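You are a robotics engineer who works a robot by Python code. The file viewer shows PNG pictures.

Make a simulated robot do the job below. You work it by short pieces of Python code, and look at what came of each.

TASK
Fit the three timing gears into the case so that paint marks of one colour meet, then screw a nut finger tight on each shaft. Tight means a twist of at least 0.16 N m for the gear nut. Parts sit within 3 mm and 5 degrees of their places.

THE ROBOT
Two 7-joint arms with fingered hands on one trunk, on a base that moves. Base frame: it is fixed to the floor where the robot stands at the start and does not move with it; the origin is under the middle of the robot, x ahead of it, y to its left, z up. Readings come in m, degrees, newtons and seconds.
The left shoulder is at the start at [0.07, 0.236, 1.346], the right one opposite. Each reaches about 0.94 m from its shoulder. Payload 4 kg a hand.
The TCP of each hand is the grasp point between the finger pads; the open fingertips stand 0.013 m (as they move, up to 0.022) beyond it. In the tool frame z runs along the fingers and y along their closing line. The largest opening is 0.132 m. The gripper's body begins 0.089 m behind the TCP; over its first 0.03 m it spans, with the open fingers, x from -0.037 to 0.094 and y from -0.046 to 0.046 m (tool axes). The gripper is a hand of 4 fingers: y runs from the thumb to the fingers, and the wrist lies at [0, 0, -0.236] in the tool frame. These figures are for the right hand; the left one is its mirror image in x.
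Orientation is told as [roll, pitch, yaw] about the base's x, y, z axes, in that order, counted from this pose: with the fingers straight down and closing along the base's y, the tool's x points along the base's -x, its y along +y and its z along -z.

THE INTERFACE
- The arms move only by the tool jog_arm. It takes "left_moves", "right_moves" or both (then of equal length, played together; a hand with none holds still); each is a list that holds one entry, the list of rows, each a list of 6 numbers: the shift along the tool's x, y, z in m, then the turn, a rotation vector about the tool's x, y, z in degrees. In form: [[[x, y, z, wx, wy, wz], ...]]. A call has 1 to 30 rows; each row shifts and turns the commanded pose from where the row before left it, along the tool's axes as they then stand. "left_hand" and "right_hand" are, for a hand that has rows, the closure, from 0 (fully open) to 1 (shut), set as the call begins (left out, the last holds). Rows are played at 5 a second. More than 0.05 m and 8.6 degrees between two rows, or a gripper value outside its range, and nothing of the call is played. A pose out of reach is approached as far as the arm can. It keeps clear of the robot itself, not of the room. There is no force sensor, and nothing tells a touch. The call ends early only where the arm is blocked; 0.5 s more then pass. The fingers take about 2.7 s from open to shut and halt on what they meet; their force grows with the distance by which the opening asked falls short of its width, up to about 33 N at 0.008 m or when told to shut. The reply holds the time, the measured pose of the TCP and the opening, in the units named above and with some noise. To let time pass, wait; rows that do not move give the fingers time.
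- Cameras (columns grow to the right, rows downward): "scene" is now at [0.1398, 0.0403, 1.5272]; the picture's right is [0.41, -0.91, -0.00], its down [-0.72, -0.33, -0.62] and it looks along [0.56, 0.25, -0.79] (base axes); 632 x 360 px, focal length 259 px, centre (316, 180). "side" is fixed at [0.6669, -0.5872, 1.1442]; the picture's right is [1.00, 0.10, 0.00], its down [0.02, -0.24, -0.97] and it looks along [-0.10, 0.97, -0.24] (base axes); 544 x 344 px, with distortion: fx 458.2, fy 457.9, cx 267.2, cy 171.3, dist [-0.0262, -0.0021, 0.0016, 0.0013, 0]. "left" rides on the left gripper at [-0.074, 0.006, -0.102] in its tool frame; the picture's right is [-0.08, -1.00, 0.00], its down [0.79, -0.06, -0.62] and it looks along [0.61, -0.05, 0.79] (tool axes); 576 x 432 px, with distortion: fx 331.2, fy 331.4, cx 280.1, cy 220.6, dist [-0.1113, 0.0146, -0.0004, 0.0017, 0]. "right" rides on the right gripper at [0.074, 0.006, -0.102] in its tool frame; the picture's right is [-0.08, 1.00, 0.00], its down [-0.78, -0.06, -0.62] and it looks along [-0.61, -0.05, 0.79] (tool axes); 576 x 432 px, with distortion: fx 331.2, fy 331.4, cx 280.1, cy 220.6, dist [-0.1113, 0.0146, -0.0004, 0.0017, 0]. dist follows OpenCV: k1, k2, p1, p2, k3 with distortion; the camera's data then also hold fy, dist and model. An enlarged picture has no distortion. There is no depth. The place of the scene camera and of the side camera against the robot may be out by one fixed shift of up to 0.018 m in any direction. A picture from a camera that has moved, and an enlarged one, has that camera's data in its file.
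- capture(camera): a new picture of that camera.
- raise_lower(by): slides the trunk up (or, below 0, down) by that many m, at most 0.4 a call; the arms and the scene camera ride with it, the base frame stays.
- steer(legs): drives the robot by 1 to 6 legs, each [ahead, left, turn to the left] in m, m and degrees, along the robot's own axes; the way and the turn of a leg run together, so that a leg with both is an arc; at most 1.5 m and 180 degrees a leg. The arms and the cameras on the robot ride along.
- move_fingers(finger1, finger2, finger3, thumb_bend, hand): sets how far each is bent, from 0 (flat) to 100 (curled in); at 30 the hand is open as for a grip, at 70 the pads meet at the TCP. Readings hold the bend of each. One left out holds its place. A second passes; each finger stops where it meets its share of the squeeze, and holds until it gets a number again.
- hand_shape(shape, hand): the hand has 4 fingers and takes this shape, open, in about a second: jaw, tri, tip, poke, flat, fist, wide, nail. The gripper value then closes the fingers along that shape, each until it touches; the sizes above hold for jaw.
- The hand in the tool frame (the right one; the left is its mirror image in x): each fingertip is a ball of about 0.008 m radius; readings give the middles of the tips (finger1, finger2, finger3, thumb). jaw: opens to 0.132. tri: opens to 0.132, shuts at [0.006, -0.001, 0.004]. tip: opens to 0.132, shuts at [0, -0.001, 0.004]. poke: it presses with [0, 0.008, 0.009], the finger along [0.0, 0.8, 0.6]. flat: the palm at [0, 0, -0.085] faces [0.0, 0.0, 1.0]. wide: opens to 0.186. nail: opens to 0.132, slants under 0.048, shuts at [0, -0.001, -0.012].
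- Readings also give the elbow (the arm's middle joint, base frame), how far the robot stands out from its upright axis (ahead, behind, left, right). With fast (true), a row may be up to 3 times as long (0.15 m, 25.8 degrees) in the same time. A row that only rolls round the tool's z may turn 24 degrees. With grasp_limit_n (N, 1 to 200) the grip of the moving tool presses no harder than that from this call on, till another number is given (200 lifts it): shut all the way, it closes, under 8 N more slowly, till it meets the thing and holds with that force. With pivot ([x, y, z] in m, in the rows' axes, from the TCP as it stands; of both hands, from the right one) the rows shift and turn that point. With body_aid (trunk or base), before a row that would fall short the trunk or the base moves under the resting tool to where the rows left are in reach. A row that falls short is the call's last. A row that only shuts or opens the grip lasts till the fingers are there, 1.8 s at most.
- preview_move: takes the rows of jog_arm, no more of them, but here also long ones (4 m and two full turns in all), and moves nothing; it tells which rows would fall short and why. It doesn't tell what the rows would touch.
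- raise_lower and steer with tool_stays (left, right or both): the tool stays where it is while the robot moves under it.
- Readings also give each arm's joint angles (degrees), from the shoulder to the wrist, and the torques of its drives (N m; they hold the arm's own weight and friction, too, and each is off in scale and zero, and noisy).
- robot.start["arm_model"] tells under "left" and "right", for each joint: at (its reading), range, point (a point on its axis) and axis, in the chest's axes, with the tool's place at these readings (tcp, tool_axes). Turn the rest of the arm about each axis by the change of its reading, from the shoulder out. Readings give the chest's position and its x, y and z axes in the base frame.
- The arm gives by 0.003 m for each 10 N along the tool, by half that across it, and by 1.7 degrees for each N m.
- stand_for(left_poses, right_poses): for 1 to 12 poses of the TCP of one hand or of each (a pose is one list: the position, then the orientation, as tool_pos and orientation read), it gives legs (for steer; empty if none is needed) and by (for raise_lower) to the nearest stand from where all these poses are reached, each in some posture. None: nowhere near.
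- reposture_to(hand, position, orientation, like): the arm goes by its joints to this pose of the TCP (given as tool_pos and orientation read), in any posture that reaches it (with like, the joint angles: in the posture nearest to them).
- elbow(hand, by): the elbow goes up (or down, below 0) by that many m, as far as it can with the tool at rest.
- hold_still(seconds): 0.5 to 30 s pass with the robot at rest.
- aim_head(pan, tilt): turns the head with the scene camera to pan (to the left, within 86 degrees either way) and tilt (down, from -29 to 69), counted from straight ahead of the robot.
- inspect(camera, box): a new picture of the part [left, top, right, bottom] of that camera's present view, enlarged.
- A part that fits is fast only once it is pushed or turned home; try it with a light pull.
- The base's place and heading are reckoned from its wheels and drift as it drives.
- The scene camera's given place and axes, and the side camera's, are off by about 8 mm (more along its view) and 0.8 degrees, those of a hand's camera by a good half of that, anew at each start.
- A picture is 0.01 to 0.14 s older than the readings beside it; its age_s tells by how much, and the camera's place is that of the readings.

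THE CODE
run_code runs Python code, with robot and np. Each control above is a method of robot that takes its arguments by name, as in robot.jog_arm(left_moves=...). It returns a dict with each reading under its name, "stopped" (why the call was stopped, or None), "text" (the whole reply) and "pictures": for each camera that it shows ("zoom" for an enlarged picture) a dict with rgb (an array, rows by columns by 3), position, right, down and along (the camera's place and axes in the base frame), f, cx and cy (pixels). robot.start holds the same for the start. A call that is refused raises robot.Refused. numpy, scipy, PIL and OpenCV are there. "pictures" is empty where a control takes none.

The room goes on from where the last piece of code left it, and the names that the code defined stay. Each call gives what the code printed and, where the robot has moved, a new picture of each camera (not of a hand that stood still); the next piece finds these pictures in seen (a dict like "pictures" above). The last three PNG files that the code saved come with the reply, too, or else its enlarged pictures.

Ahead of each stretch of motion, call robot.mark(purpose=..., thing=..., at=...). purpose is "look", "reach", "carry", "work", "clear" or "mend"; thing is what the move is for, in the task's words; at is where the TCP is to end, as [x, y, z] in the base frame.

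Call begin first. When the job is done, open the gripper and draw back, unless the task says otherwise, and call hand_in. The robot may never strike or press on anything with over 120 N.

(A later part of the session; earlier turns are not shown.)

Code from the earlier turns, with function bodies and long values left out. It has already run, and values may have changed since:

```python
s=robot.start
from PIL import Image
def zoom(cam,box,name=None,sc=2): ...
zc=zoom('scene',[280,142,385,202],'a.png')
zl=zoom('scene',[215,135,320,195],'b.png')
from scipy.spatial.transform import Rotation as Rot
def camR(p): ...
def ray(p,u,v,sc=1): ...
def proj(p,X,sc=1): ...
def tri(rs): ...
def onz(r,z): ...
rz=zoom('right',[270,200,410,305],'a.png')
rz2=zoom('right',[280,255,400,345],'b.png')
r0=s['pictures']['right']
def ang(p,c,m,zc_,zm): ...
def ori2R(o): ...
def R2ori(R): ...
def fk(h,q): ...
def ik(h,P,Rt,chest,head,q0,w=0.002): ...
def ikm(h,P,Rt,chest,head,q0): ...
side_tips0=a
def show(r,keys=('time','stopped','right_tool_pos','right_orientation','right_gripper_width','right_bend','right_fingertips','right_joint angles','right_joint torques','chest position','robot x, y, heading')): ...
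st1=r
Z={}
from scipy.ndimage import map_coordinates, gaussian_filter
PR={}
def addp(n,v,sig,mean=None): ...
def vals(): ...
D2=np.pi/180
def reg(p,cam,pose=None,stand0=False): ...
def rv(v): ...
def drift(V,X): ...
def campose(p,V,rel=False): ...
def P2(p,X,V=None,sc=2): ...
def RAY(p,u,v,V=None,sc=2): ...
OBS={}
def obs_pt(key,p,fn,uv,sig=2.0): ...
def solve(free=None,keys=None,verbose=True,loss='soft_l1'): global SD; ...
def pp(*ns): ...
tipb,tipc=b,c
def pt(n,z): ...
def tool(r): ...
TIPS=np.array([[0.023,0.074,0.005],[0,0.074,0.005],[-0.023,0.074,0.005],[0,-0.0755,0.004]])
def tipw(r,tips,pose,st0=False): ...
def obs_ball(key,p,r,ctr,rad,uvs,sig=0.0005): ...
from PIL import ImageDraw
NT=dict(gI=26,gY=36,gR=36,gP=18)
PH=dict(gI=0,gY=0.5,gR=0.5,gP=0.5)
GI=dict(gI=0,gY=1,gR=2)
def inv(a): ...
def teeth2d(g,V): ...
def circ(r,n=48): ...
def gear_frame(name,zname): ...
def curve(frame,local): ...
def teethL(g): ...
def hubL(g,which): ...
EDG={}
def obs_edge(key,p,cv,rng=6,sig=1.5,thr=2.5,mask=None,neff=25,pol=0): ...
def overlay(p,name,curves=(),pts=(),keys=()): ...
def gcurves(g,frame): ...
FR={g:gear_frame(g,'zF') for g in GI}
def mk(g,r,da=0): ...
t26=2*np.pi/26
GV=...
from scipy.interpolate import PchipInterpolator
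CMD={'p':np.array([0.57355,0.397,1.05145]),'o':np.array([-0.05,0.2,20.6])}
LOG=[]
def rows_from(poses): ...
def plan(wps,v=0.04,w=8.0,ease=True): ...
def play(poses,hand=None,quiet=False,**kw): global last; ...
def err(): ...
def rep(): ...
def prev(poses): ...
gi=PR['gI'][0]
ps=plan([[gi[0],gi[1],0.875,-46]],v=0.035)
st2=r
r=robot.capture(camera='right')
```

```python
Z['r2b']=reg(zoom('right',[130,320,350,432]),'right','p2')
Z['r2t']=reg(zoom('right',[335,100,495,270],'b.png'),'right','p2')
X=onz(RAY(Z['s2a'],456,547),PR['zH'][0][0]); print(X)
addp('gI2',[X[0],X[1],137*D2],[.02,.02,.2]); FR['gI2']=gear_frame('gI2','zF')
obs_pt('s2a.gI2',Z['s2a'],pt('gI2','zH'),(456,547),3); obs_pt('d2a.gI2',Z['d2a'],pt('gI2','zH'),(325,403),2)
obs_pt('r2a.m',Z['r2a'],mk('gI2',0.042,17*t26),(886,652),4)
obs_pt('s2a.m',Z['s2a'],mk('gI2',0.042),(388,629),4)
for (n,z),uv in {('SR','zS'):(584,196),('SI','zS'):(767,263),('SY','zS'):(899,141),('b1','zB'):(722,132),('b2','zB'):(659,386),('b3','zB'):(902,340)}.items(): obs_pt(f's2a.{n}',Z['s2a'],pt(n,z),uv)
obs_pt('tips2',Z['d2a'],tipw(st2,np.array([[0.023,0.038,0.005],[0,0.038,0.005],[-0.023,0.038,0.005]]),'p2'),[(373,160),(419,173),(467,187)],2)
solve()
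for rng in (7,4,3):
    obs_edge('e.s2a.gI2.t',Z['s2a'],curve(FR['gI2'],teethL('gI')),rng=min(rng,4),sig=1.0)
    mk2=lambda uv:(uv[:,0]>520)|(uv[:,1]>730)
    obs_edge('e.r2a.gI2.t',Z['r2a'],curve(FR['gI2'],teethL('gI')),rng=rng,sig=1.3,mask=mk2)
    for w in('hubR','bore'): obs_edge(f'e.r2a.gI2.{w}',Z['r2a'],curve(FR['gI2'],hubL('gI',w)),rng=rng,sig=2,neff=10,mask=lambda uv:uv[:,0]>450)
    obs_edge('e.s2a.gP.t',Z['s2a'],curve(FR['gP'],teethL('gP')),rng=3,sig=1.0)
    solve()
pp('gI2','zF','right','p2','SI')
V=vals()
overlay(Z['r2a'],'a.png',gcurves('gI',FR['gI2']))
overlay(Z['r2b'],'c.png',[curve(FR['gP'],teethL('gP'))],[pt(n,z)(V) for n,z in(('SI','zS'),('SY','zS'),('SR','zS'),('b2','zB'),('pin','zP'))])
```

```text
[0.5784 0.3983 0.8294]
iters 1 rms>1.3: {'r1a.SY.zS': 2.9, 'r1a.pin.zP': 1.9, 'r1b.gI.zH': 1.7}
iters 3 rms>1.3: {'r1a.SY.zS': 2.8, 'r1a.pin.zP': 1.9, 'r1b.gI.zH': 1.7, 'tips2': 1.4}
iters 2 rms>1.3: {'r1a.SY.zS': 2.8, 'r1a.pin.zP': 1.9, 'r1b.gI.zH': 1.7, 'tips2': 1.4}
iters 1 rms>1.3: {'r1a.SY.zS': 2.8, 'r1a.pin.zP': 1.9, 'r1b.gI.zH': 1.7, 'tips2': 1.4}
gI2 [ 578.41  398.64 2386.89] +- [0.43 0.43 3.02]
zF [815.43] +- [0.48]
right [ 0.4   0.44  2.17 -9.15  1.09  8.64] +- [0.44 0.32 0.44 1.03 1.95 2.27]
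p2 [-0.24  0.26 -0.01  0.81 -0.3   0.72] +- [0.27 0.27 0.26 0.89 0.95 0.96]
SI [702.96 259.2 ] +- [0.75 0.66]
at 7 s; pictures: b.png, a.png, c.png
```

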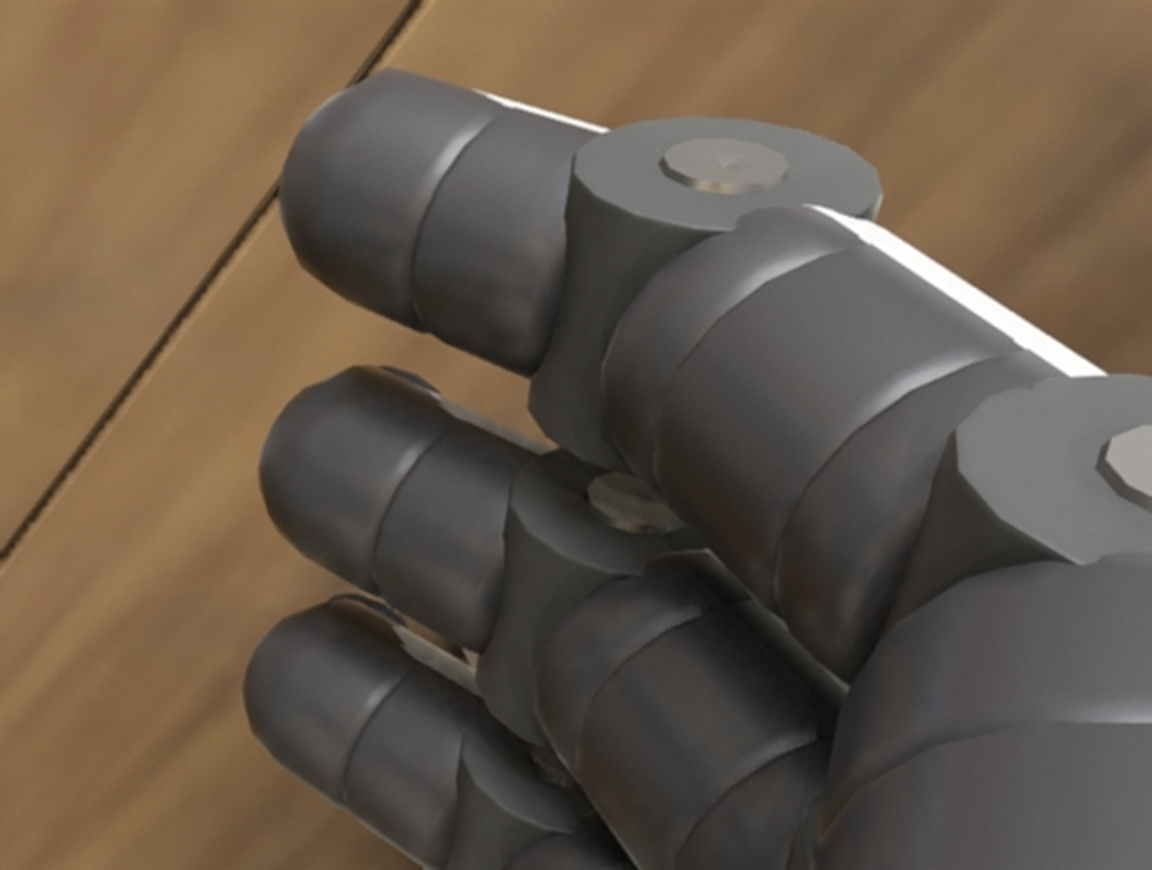

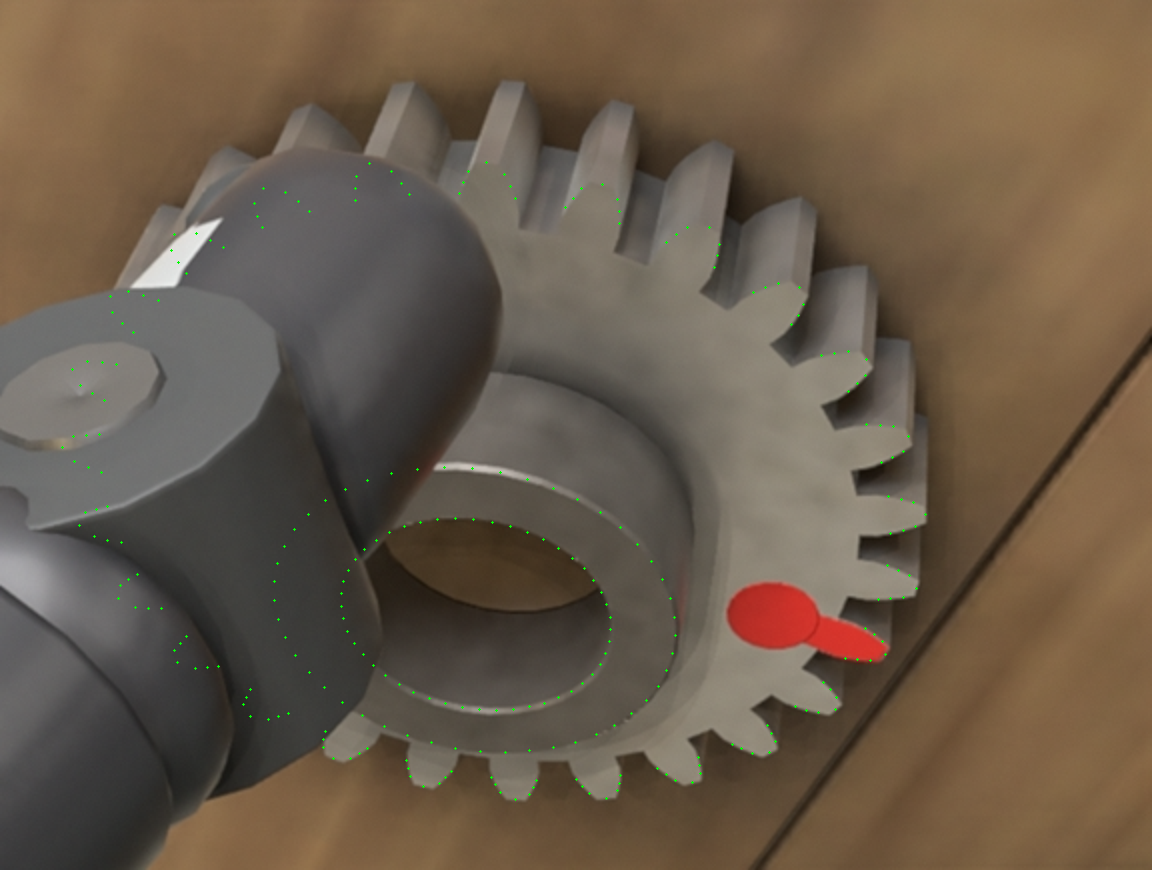

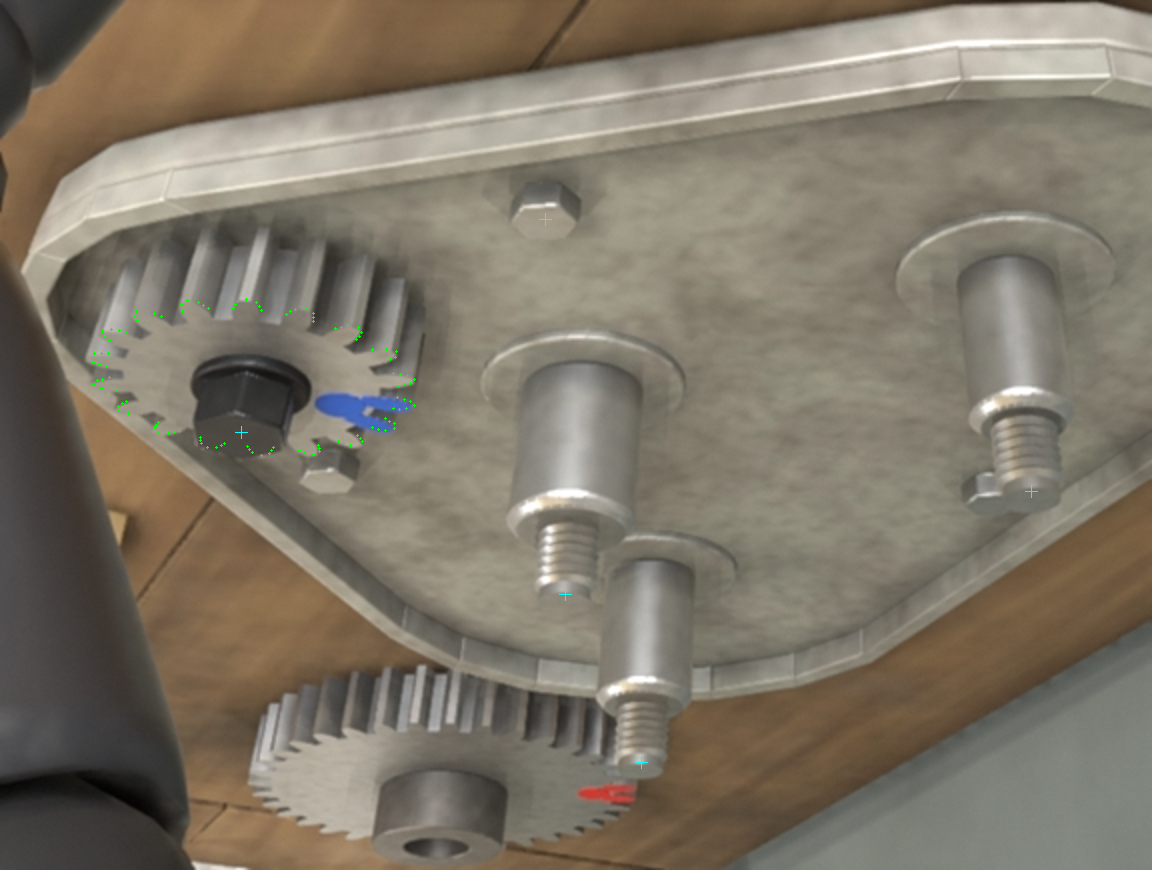

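```python
for (n,z),uv in {('SR','zS'):(1031,494),('SI','zS'):(566,596),('SY','zS'):(641,766),('b2','zB'):(545,221),('b3','zB'):(326,479),('gR','zH'):(437,847),('SR','zW'):(1005,270),('SI','zW'):(583,382)}.items(): obs_pt(f'r2b.{n}{z}',Z['r2b'],pt(n,z),uv,2.5)
obs_edge('e.r2b.gP.t',Z['r2b'],curve(FR['gP'],teethL('gP')),rng=3,sig=1.5)
T52=np.array([[0.023,0.038,0.005],[0,0.038,0.005],[-0.023,0.038,0.005]])
obs_ball('f1b',Z['r2t'],st2,T52[0],0.0082,[(345,89),(303,128),(280,195),(300,262),(350,300)],0.0008)
obs_ball('f2b',Z['r2t'],st2,T52[1],0.0082,[(303,388),(272,425),(260,472),(285,530),(325,565)],0.0008)
obs_ball('f3b',Z['r2t'],st2,T52[2],0.0082,[(285,617),(255,650),(244,690),(262,740),(300,775)],0.0008)
solve(); pp('gI2','zF','right','SI')
g=PR['gI2'][0]; yaw=np.degrees(g[2])-180
robot.mark(purpose='reach',thing='timing gear with three paint marks',at=[float(g[0]),float(g[1]),0.831])
r=play(plan([[g[0],g[1]+0.012,0.863,yaw],[g[0],g[1]+0.001,0.848,yaw]],v=0.025)); st3=r
Z['r3a']=reg(zoom('right',[160,120,400,330],'a.png'),'right','p3')
Z['d3a']=reg(zoom('side',[230,165,320,225],'b.png'),'side')
overlay(Z['r3a'],'a.png',gcurves('gI',FR['gI2']))
```

```text
iters 2 rms>1.3: {'r1a.SY.zS': 3.0, 'r1a.pin.zP': 1.9, 'r1b.gI.zH': 1.8}
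gI2 [ 578.68  399.02 2386.84] +- [0.4  0.36 2.9 ]
zF [815.5] +- [0.45]
right [ 0.85  0.55  2.27 -9.02  0.96  8.54] +- [0.33 0.26 0.41 0.88 1.88 2.21]
SI [702.98 259.6 ] +- [0.72 0.61]
t 8.8 pos [0.5792, 0.3961, 0.8477] [0.0, -0.1, -43.2] err mm [ 0.5 -3.9 -0.3] [ 0.   -0.1   0.04] w 0.0594
  tips [[0.0237, 0.0379, 0.0052], [0.0003, 0.038, 0.0054], [-0.0229, 0.0382, 0.0043], [0.0, -0.039, 0.0043]] bend [52.0, 52.0, 52.0, 52.0]
  q [82.8, 10.1, -116.9, 99.5, -63.2, -11.6, 152.2] tau [18.95, 0.73, 8.38, 1.52, -0.17, 0.21, -0.1] chest z 1.349
at 9 s; pictures: scene, right, side, b.png, a.png
```

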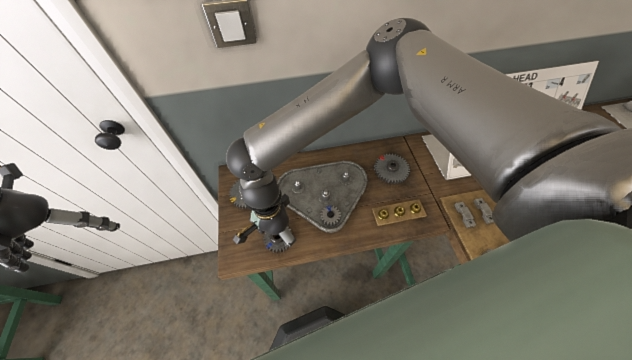

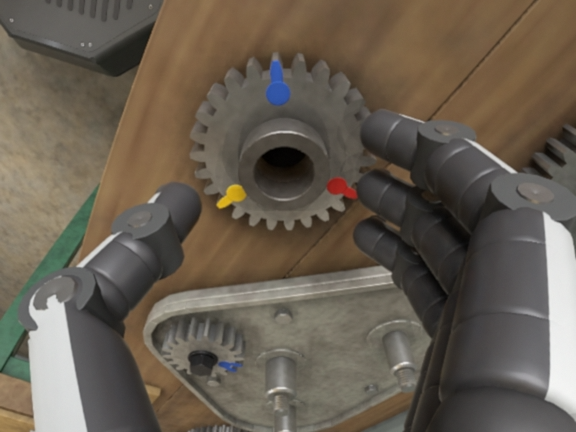

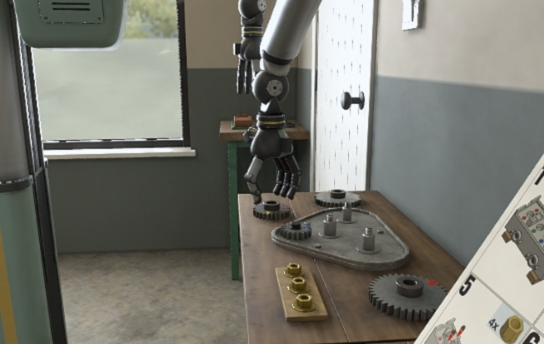

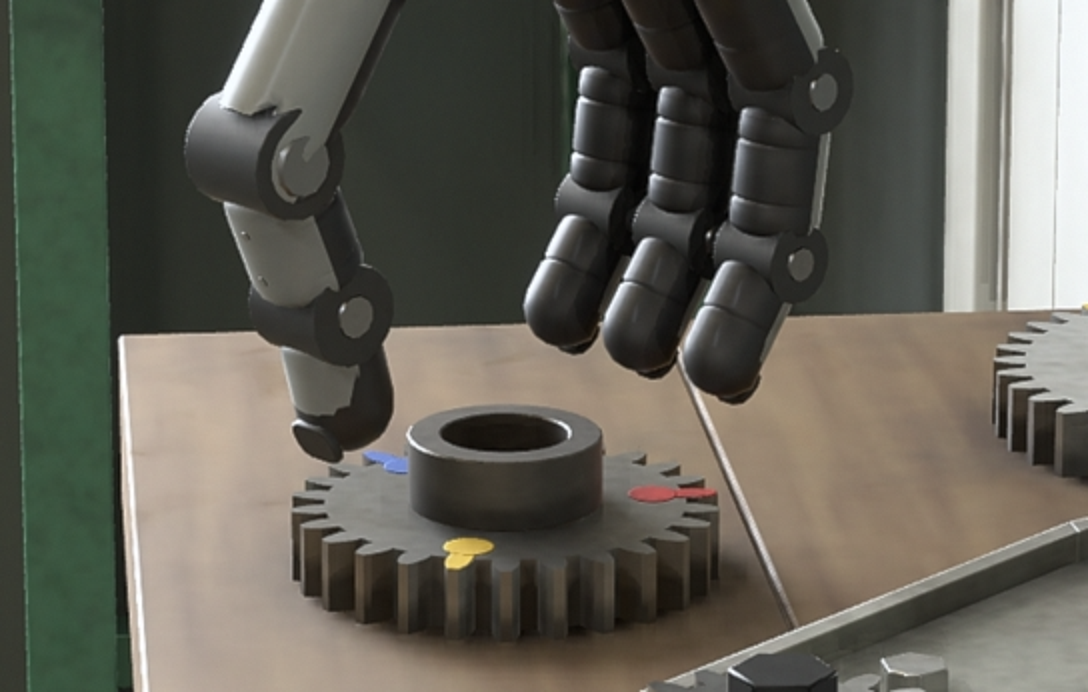

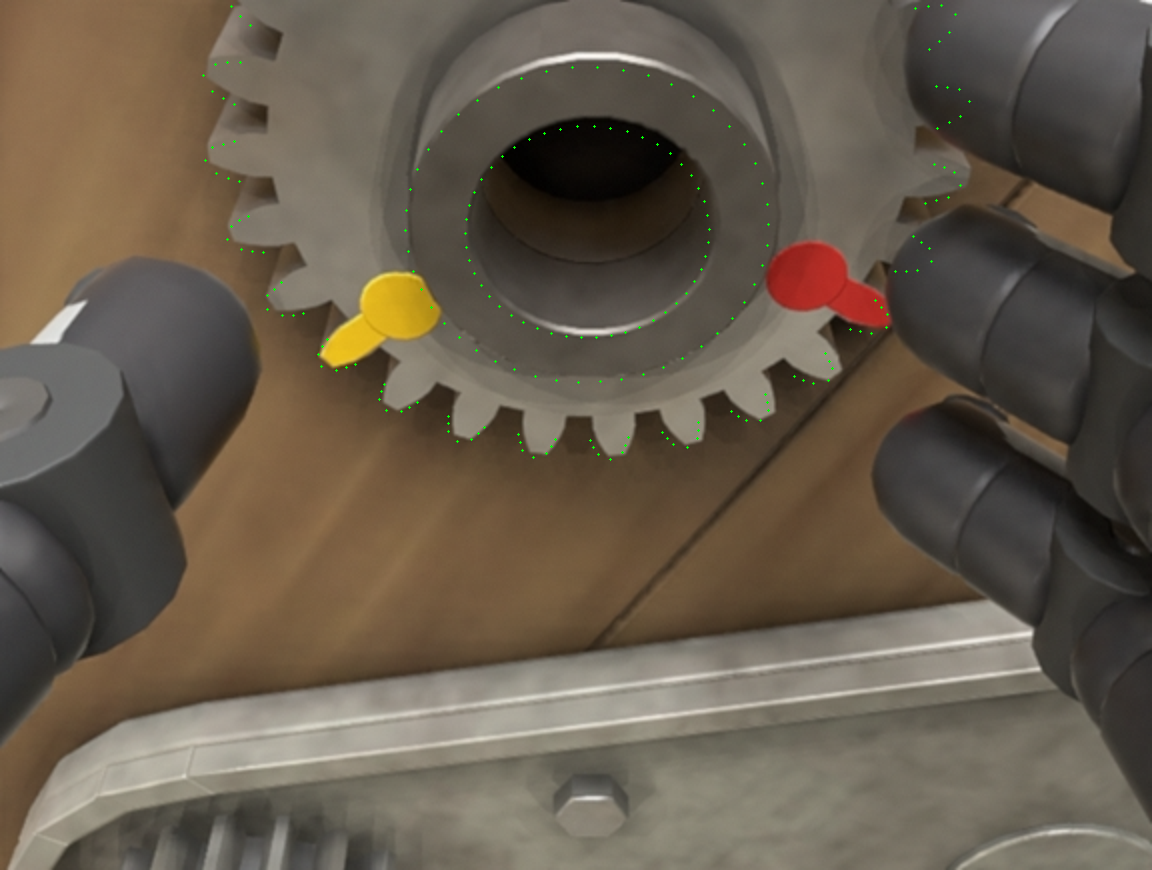

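```python
Z['r3b']=reg(zoom('right',[175,40,385,240]),'right','p3')
Z['r3c']=reg(zoom('right',[140,290,440,432]),'right','p3')
print(Z['r3a']['position'],Z['r3b']['position'],st3['pictures']['right']['position'],Z['r3b']['age_s'])
obs_pt('r3a.m1',Z['r3a'],mk('gI2',0.042,9*t26),(326,361),4); obs_pt('r3a.h',Z['r3a'],pt('gI2','zH'),(594,229),8)
obs_pt('tips3',reg(Z['d3a'],'side'),tipw(st3,T52,'p3'),[(562,309),(641,333),(723,357)],2.5)
obs_pt('d3a.gI2',Z['d3a'],pt('gI2','zH'),(505,431),2)
solve(); OBS.pop('r3a.h')
for rng in (8,5,4):
    obs_edge('e.r3b.gI2.t',Z['r3b'],curve(FR['gI2'],teethL('gI')),rng=rng,sig=1.3,mask=lambda uv:uv[:,0]<920)
    for w in('hubR','bore'): obs_edge(f'e.r3b.gI2.{w}',Z['r3b'],curve(FR['gI2'],hubL('gI',w)),rng=rng,sig=2,neff=10)
    solve()
pp('gI2','zF','right','p1','p2','p3','SI')
V=vals()
overlay(Z['r3b'],'a.png',gcurves('gI',FR['gI2']))
overlay(Z['r3c'],'c.png',[curve(FR['gP'],teethL('gP'))],[pt(n,z)(V) for n,z in(('SI','zS'),('SY','zS'),('SR','zS'),('b2','zB'),('pin','zP'))])
```

```text
Traceback (most recent call last):
  File "code20", line 4, in <module>
    print(Z['r3a']['position'],Z['r3b']['position'],st3['pictures']['right']['position'],Z['r3b']['age_s'])
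                                                    ~~~~~~~~~~~~~~~^^^^^^^^^
KeyError: 'right'
at 9 s; pictures: 047_zoom.png, 048_zoom.png
```

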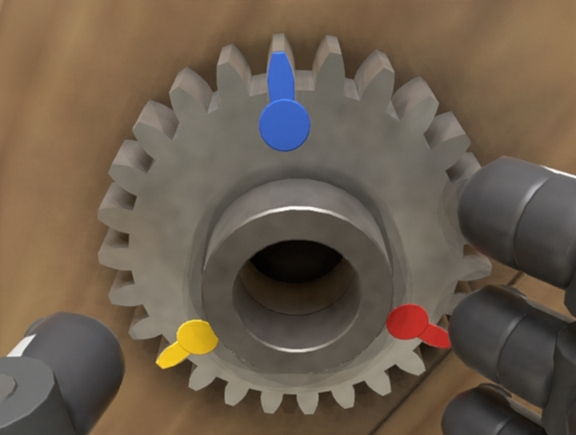

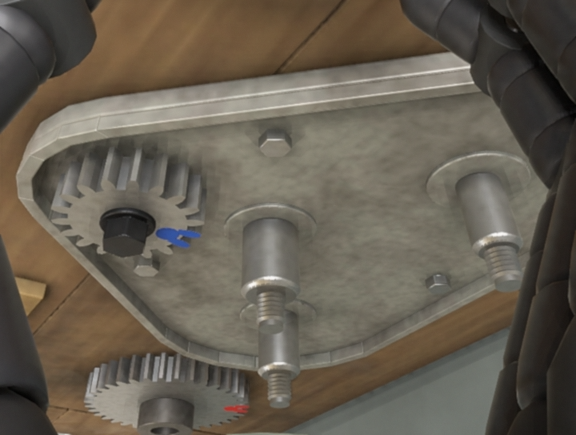

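```python
print(Z['r3a']['position'],Z['r3b']['position'],seen['right']['position'] if 'right' in seen else None,Z['r3b']['age_s'])
def cam_in_tool(p,r):
    t,R=tool(r); return R.T@(p['position']-t), np.degrees(Rot.from_matrix(R.T@camR(p)).as_rotvec())
for p,rr in ((r0,s),(Z['r1a'],st1),(Z['r2a'],st2),(Z['r3a'],st3),(Z['r3b'],st3)): print(cam_in_tool(p,rr))
obs_pt('r3a.m1',Z['r3a'],mk('gI2',0.042,9*t26),(326,361),4); obs_pt('r3a.h',Z['r3a'],pt('gI2','zH'),(594,229),8)
obs_pt('tips3',reg(Z['d3a'],'side'),tipw(st3,T52,'p3'),[(562,309),(641,333),(723,357)],2.5)
obs_pt('d3a.gI2',Z['d3a'],pt('gI2','zH'),(505,431),2)
solve(); OBS.pop('r3a.h')
for rng in (8,5,4):
    obs_edge('e.r3b.gI2.t',Z['r3b'],curve(FR['gI2'],teethL('gI')),rng=rng,sig=1.3,mask=lambda uv:uv[:,0]<920)
    for w in('hubR','bore'): obs_edge(f'e.r3b.gI2.{w}',Z['r3b'],curve(FR['gI2'],hubL('gI',w)),rng=rng,sig=2,neff=10)
    solve()
pp('gI2','zF','right','p1','p2','p3','SI')
V=vals()
overlay(Z['r3b'],'a.png',gcurves('gI',FR['gI2']))
overlay(Z['r3c'],'c.png',[curve(FR['gP'],teethL('gP'))],[pt(n,z)(V) for n,z in(('SI','zS'),('SY','zS'),('SR','zS'),('b2','zB'),('pin','zP'))])
```

```text
[0.5278 0.4517 0.9494] [0.5278 0.4517 0.9494] [0.5278 0.4517 0.9494] 0.017
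(array([ 0.0743,  0.0063, -0.1016]), array([-29.022 , -31.3485,  90.752 ]))
(array([ 0.0731,  0.0058, -0.1014]), array([-28.8853, -31.2757,  90.4867]))
(array([ 0.0742,  0.0049, -0.1016]), array([-28.9174, -31.294 ,  90.6258]))
(array([ 0.0754,  0.0053, -0.1018]), array([-28.8873, -31.2372,  90.5285]))
(array([ 0.0754,  0.0053, -0.1018]), array([-28.8873, -31.2372,  90.5285]))
iters 1 rms>1.3: {'r1a.SY.zS': 3.0, 'r1a.pin.zP': 1.9, 'r1b.gI.zH': 1.8}
iters 2 rms>1.3: {'r1a.SY.zS': 3.0, 'r1a.pin.zP': 1.9, 'r1b.gI.zH': 1.8}
iters 2 rms>1.3: {'r1a.SY.zS': 3.0, 'r1a.pin.zP': 1.9, 'r1b.gI.zH': 1.8}
iters 1 rms>1.3: {'r1a.SY.zS': 3.0, 'r1a.pin.zP': 1.9, 'r1b.gI.zH': 1.8}
gI2 [ 579.1   399.57 2387.8 ] +- [0.31 0.29 2.63]
zF [815.4] +- [0.35]
right [ 1.16  0.52  3.   -9.79  1.14  7.97] +- [0.3  0.24 0.34 0.83 1.75 2.05]
p1 [ 0.4  -0.28  0.1  -0.05 -0.54 -0.98] +- [0.24 0.26 0.24 0.82 0.74 0.83]
p2 [-0.37  0.68 -0.05  1.13  0.03  1.01] +- [0.24 0.23 0.23 0.8  0.83 0.75]
p3 [ 0.01 -0.4  -0.01 -0.51 -0.78 -0.08] +- [0.22 0.23 0.23 0.94 0.91 0.87]
SI [703.45 260.33] +- [0.61 0.52]
at 9 s; pictures: a.png, c.png
```

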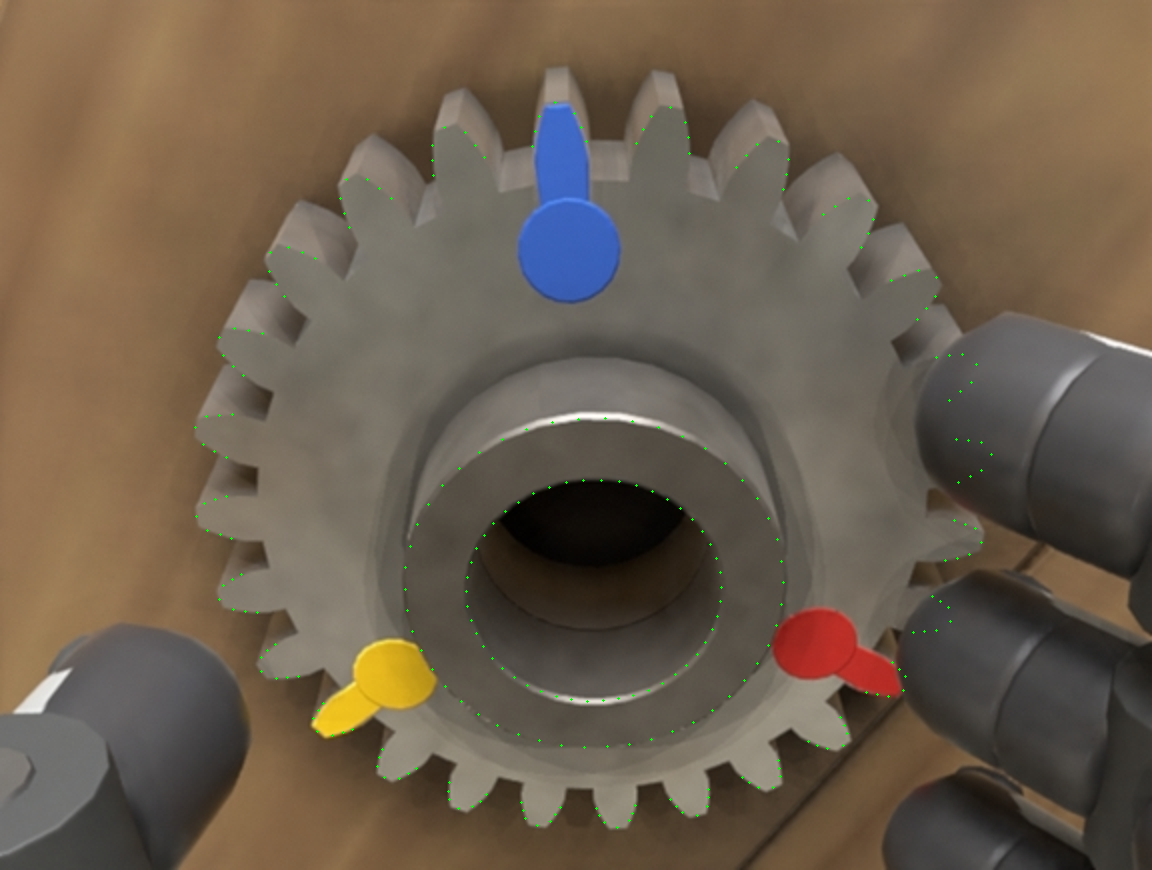

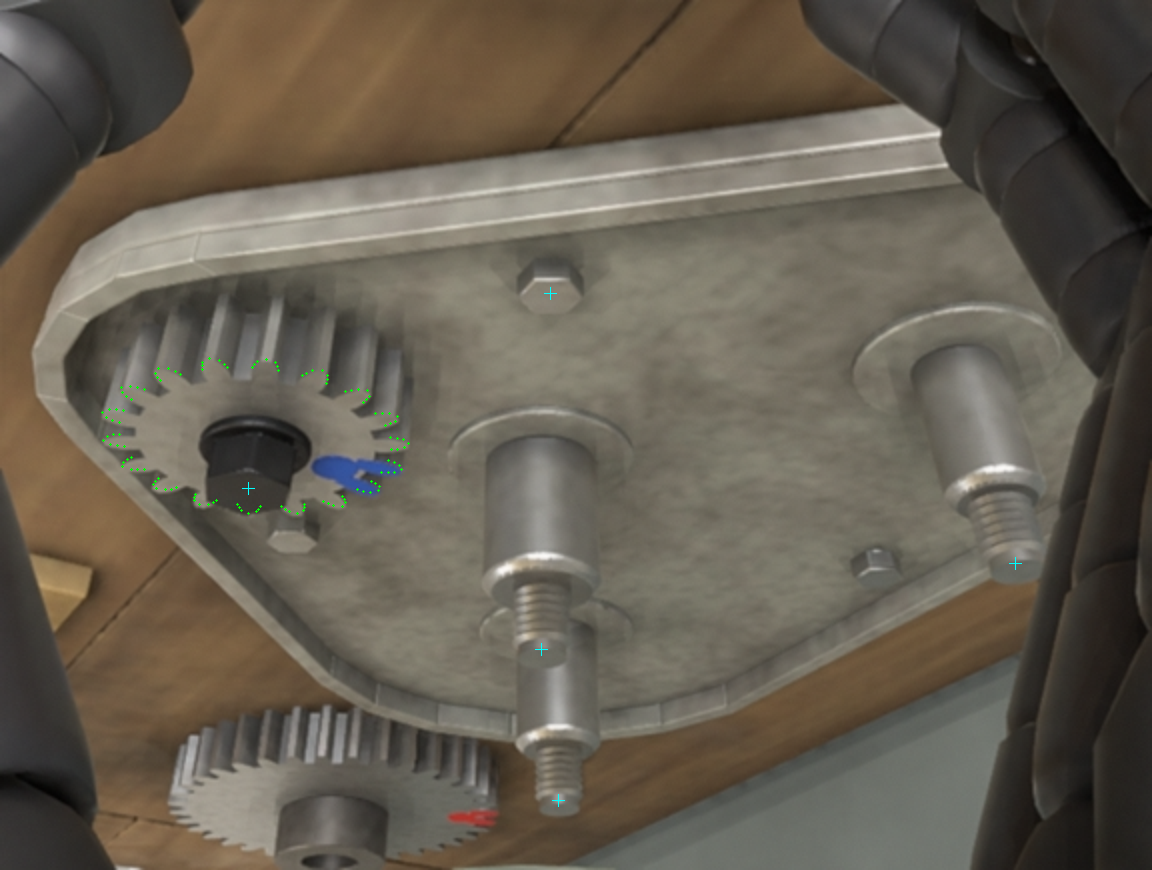

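```python
Rm=Rot.from_rotvec(np.radians([-28.93,-31.29,90.6])).as_matrix(); tm=np.array([0.0742,0.0056,-0.1016])
def toolp(p):
    Rt=camR(p)@Rm.T; return p['position']-Rt@tm,Rt
def toolV(p,V):
    t,R=toolp(p); n=V[p['pose']]; R2=rv(n[3:])@R
    return p['position']+n[:3]-R2@tm,R2
def tipw2(p,tips):
    def f(V):
        t,R=toolV(p,V); X=tips@R.T+t
        return drift(V,X) if p['stand0'] else X
    return f
def obs_ball(key,p,ctr,rad,uvs,sig=0.0008):
    t,R=toolp(p); X=t+R@ctr; uvs=np.array(uvs,float)
    dc=np.c_[((uvs[:,0]+.5)/2-.5-p['cx'])/p['f'],((uvs[:,1]+.5)/2-.5-p['cy'])/p['f'],np.ones(len(uvs))]; dc/=np.linalg.norm(dc,axis=1)[:,None]
    def f(V):
        Rc,tc=campose(p,V,True); return (np.linalg.norm(np.cross(dc@Rc.T,X-tc),axis=1)-rad)/sig
    OBS[key]=f
obs_ball('f1',tipb,TIPS[0],0.0082,[(364,375),(380,305),(420,260),(470,230),(545,216),(600,232)])
obs_ball('f2',tipb,TIPS[1],0.0082,[(276,680),(290,630),(330,590),(400,566)])
obs_ball('th',tipc,TIPS[3],0.0095,[(470,172),(560,167),(640,187),(700,235),(728,300)],0.001)
obs_ball('f1b',Z['r2t'],T52[0],0.0082,[(345,89),(303,128),(280,195),(300,262),(350,300)])
obs_ball('f2b',Z['r2t'],T52[1],0.0082,[(303,388),(272,425),(260,472),(285,530),(325,565)])
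obs_ball('f3b',Z['r2t'],T52[2],0.0082,[(285,617),(255,650),(244,690),(262,740),(300,775)])
obs_pt('tips0',side_tips0,tipw2(rz,TIPS[:3]),[(417,531),(481,531),(546,533)],1.5)
obs_pt('tips1',Z['d1t'],tipw2(Z['r1a'],TIPS[:3]),[(409,488),(522,485),(634,482)],3)
obs_pt('tips2',Z['d2a'],tipw2(Z['r2a'],T52),[(373,160),(419,173),(467,187)],2)
obs_pt('tips3',Z['d3a'],tipw2(Z['r3a'],T52),[(562,309),(641,333),(723,357)],2.5)
for n in ('p0','p1','p2','p3','ps1','ps2','pl1'): PR[n][2][:3]=5e-4
for (n,z),uv in {('SR','zS'):(1015,565),('SI','zS'):(541,651),('SY','zS'):(559,805),('b2','zB'):(550,295),('b3','zB'):(293,541),('SR','zW'):(957,361)}.items(): obs_pt(f'r3c.{n}{z}',Z['r3c'],pt(n,z),uv,2.5)
obs_edge('e.r3c.gP.t',Z['r3c'],curve(FR['gP'],teethL('gP')),rng=3,sig=1.5)
solve(); pp('gI2','zF','right','p1','p2','p3','SI')
V=vals(); t,R=toolV(Z['r3a'],V); print('true tool',t,R2ori(R))
g=V['gI2']; d=np.r_[g[:2],V['zF'][0]+0.0153]-t; print('shift',d)
assert np.linalg.norm(d[:2])<0.006 and -0.021<d[2]<-0.012
tgt=CMD['p']+d
robot.mark(purpose='reach',thing='timing gear with three paint marks',at=[float(x) for x in t+d])
r=play(plan([[tgt[0],tgt[1],tgt[2]+0.008,CMD['o'][2]],[*tgt,CMD['o'][2]]],v=0.009))
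Z['d4a']=reg(zoom('side',[230,165,320,225],'b.png'),'side')
Z['r4a']=reg(zoom('right',[160,10,400,240],'a.png'),'right','p4'); print(toolp(Z['r4a'])[0])
```

```text
iters 2 rms>1.3: {'r1a.SY.zS': 3.1, 'r1a.pin.zP': 1.9, 'r1b.gI.zH': 1.8}
gI2 [ 578.95  399.29 2387.18] +- [0.4  0.38 2.77]
zF [815.4] +- [0.42]
right [ 0.79  0.74  2.9  -9.15  1.32  8.69] +- [0.31 0.25 0.34 0.79 1.82 2.15]
p1 [ 0.19 -0.41  0.14 -0.12 -0.55 -0.82] +- [0.35 0.38 0.34 0.83 0.79 0.79]
p2 [-0.31  0.94  0.04  0.54  0.11  0.7 ] +- [0.34 0.33 0.33 0.77 0.87 0.72]
p3 [ 0.22 -0.52 -0.19 -0.09  0.08 -0.16] +- [0.33 0.33 0.33 0.81 0.89 0.74]
SI [703.19 259.91] +- [0.69 0.6 ]
true tool [0.5784 0.3963 0.8477] [ -0.0257  -0.0457 -43.1307]
shift [ 0.0006  0.003  -0.017 ]
t 9.6 pos [0.5795, 0.4021, 0.8312] [-0.1, -0.1, -43.2] err mm [ 0.2 -0.9  0.2] [-0.1  -0.1   0.04] w 0.0594
  tips [[0.0237, 0.0379, 0.0052], [0.0003, 0.038, 0.0054], [-0.0229, 0.0382, 0.0043], [0.0, -0.039, 0.0043]] bend [52.0, 52.0, 52.0, 52.0]
  q [81.0, 8.9, -117.5, 96.3, -62.1, -12.1, 150.4] tau [18.67, 1.05, 8.12, 1.85, -0.03, 0.07, -0.14] chest z 1.349
[0.5792 0.402  0.8323]
at 10 s; pictures: scene, right, side, b.png, a.png
```

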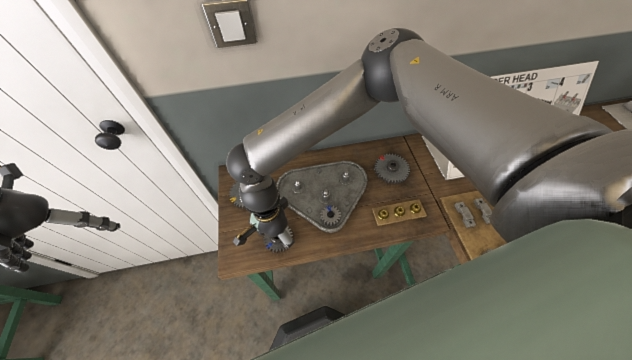

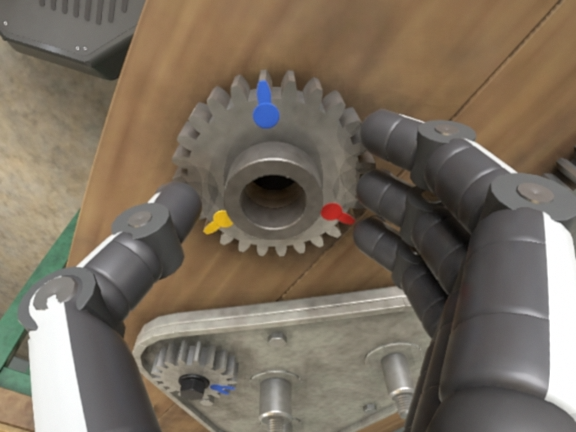

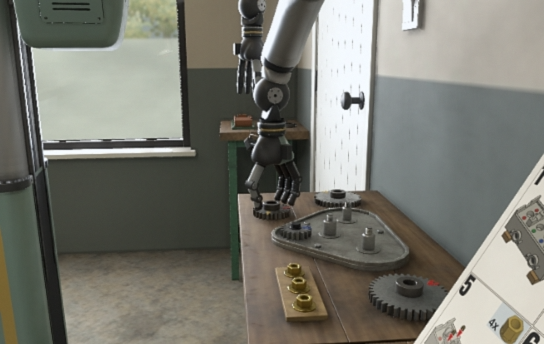

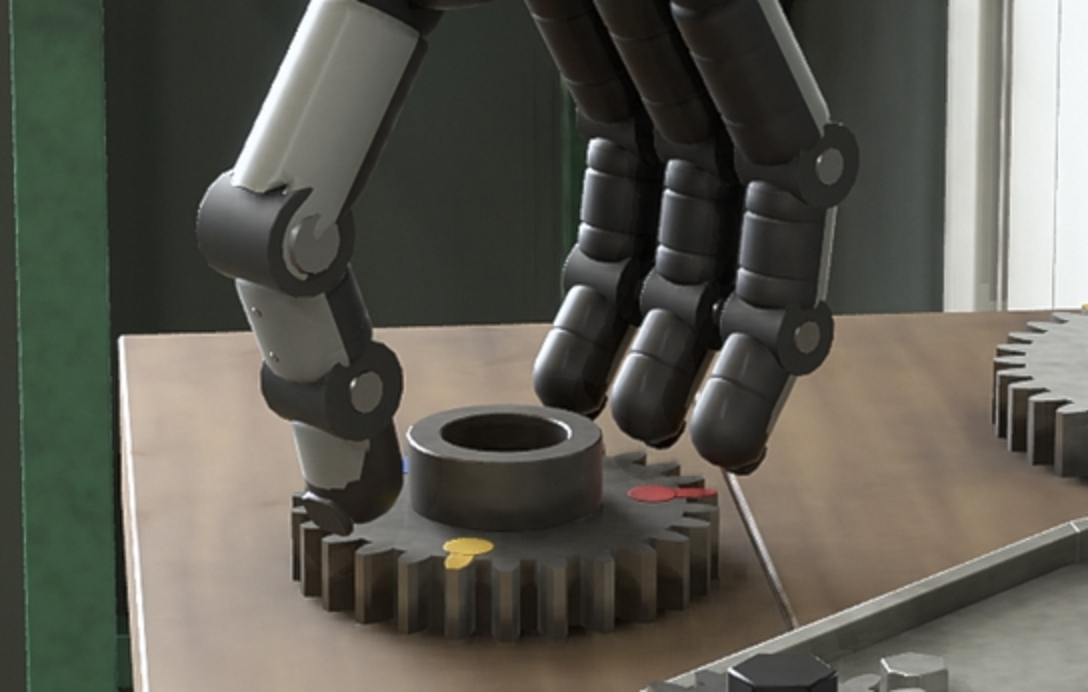

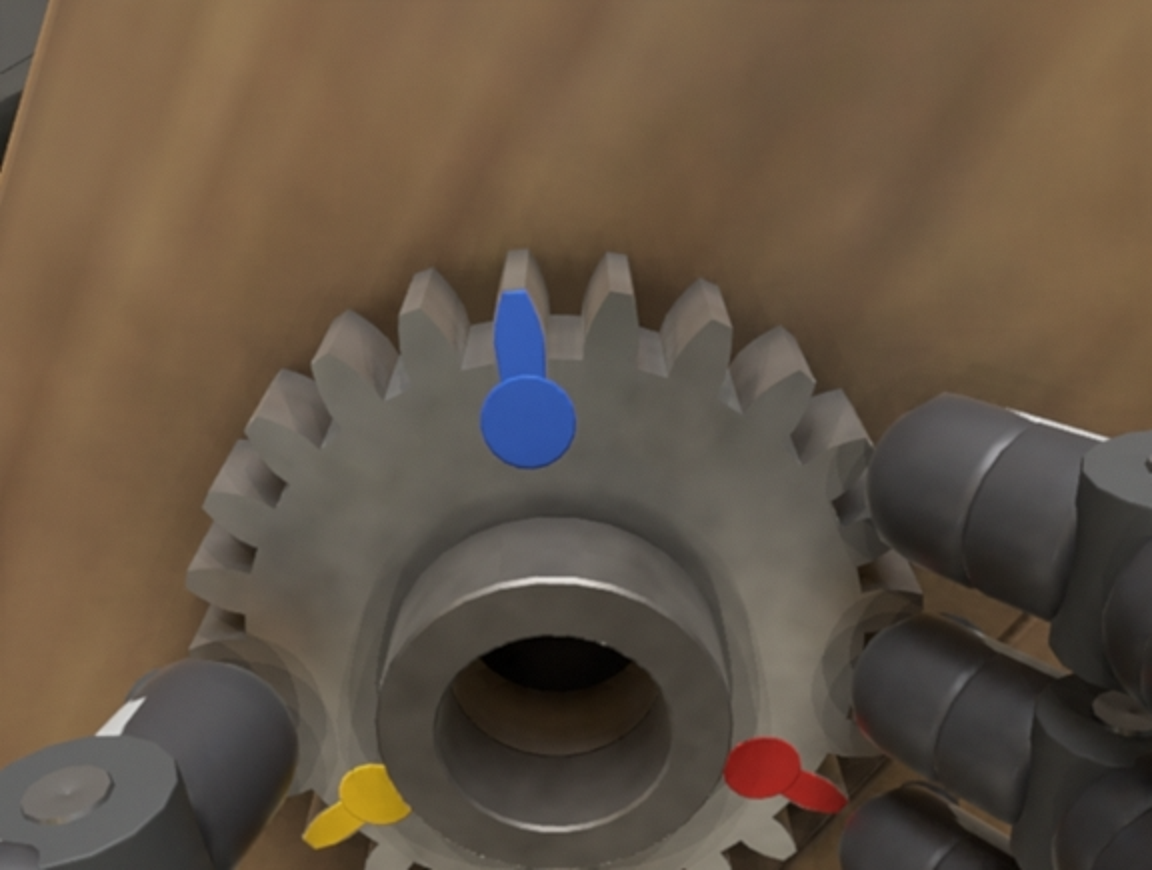

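```python
yaw=CMD['o'][2]
q=np.r_[0.579,0.3996,0.8305,0,0,yaw]
r=play([q,q,q,q,q,q,q],hand=1.0)
Z['d5a']=reg(zoom('side',[230,165,320,225],'b.png'),'side')
Z['r5a']=reg(zoom('right',[150,55,410,275],'a.png'),'right','p5'); print(toolp(Z['r5a'])[0])
```

```text
t 11.5 pos [0.5789, 0.398, 0.8303] [0.0, -0.1, -43.2] err mm [-0.1 -1.6 -0.2] [ 0.   -0.1   0.04] w 0.0283
  tips [[0.0229, 0.0148, 0.005], [0.0, 0.0286, 0.0063], [-0.0229, 0.0158, 0.0048], [-0.0005, -0.0284, 0.0045]] bend [66.0, 58.0, 66.0, 59.0]
  q [81.0, 9.3, -117.6, 96.8, -62.0, -12.4, 150.5] tau [18.79, 0.63, 8.26, 1.75, -0.09, 0.17, -0.13] chest z 1.349
[0.5783 0.3991 0.8306]
at 11 s; pictures: scene, right, side, b.png, a.png
```

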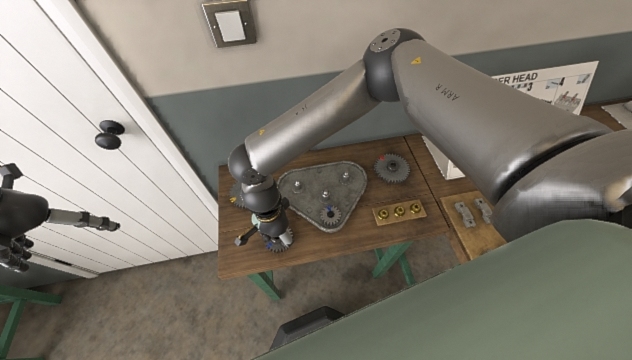

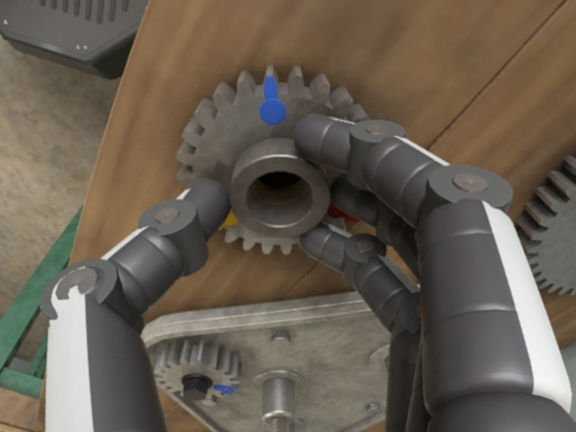

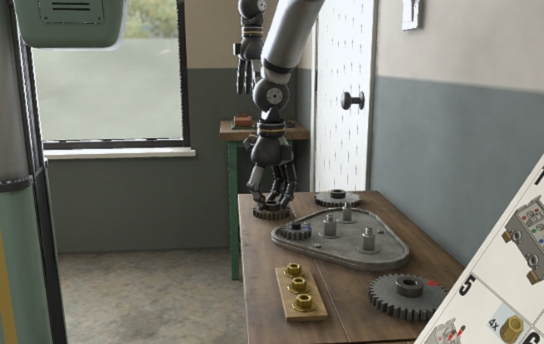

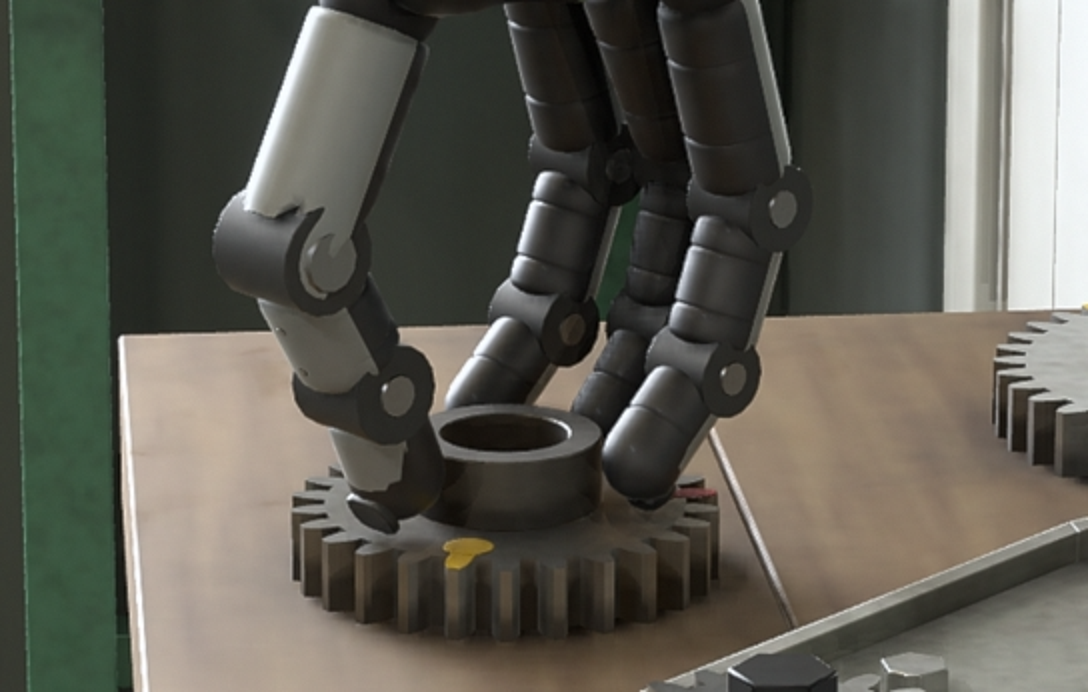

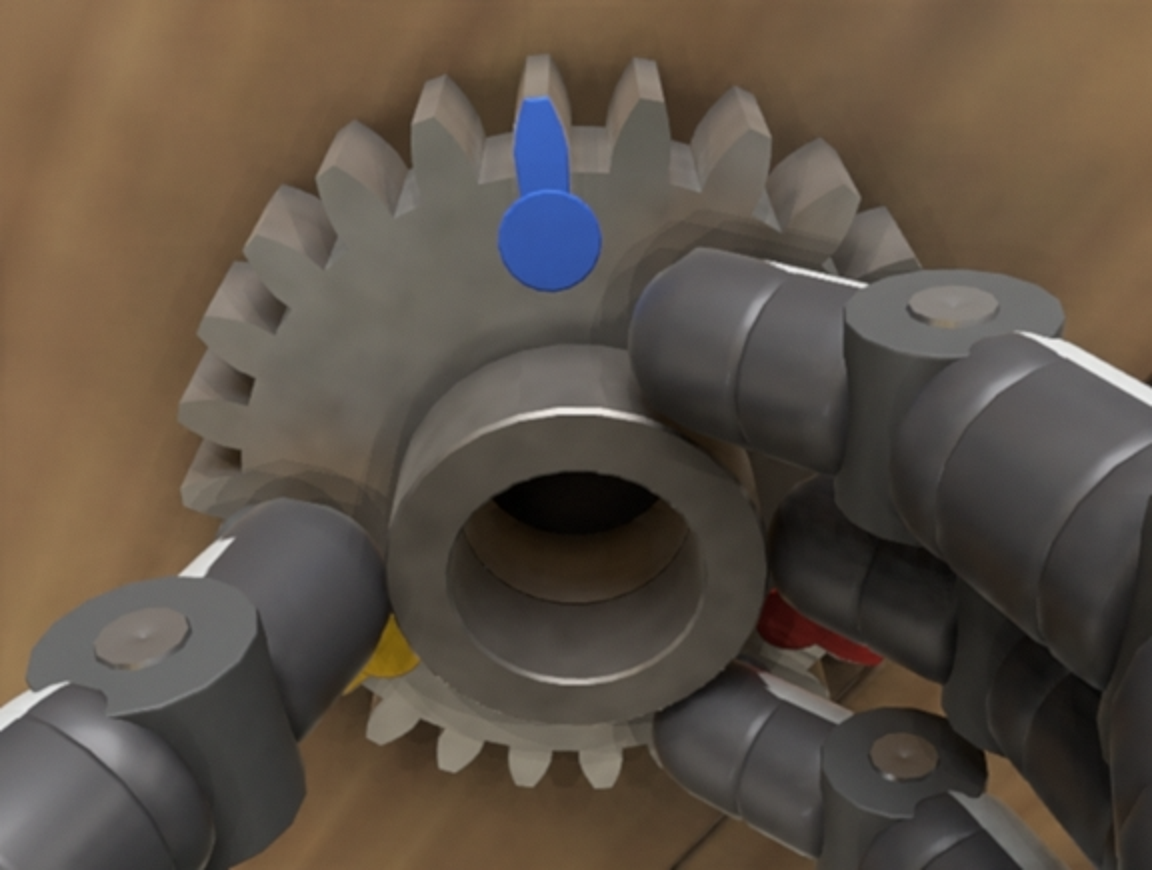

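```python
V=vals(); SI=V['SI']
robot.mark(purpose='carry',thing='timing gear with three paint marks',at=[float(SI[0]),float(SI[1]),0.843])
r=play(plan([[0.579,0.3996,0.840,yaw],[0.581,0.397,0.866,yaw+2]],v=0.012))
Z['d6a']=reg(zoom('side',[230,155,320,215],'b.png'),'side')
Z['r6a']=reg(zoom('right',[150,55,410,275],'a.png'),'right','p6'); print(toolp(Z['r6a'])[0])
```

```text
t 12.8 pos [0.581, 0.3948, 0.8651] [0.0, -0.1, -41.3] err mm [ 0.  -2.2 -0.9] [ 0.   -0.1  -0.06] w 0.0103
  tips [[0.0228, 0.0049, 0.0055], [-0.0001, 0.0181, 0.0052], [-0.0233, 0.0032, 0.0045], [-0.0005, -0.0173, 0.0028]] bend [71.0, 64.0, 72.0, 65.0]
  q [85.9, 10.9, -115.9, 102.2, -64.6, -9.7, 152.1] tau [19.24, 1.67, 8.46, 1.5, -0.14, 0.27, -0.13] chest z 1.3436
[0.5827 0.3948 0.8662]
at 13 s; pictures: scene, right, side, b.png, a.png
```

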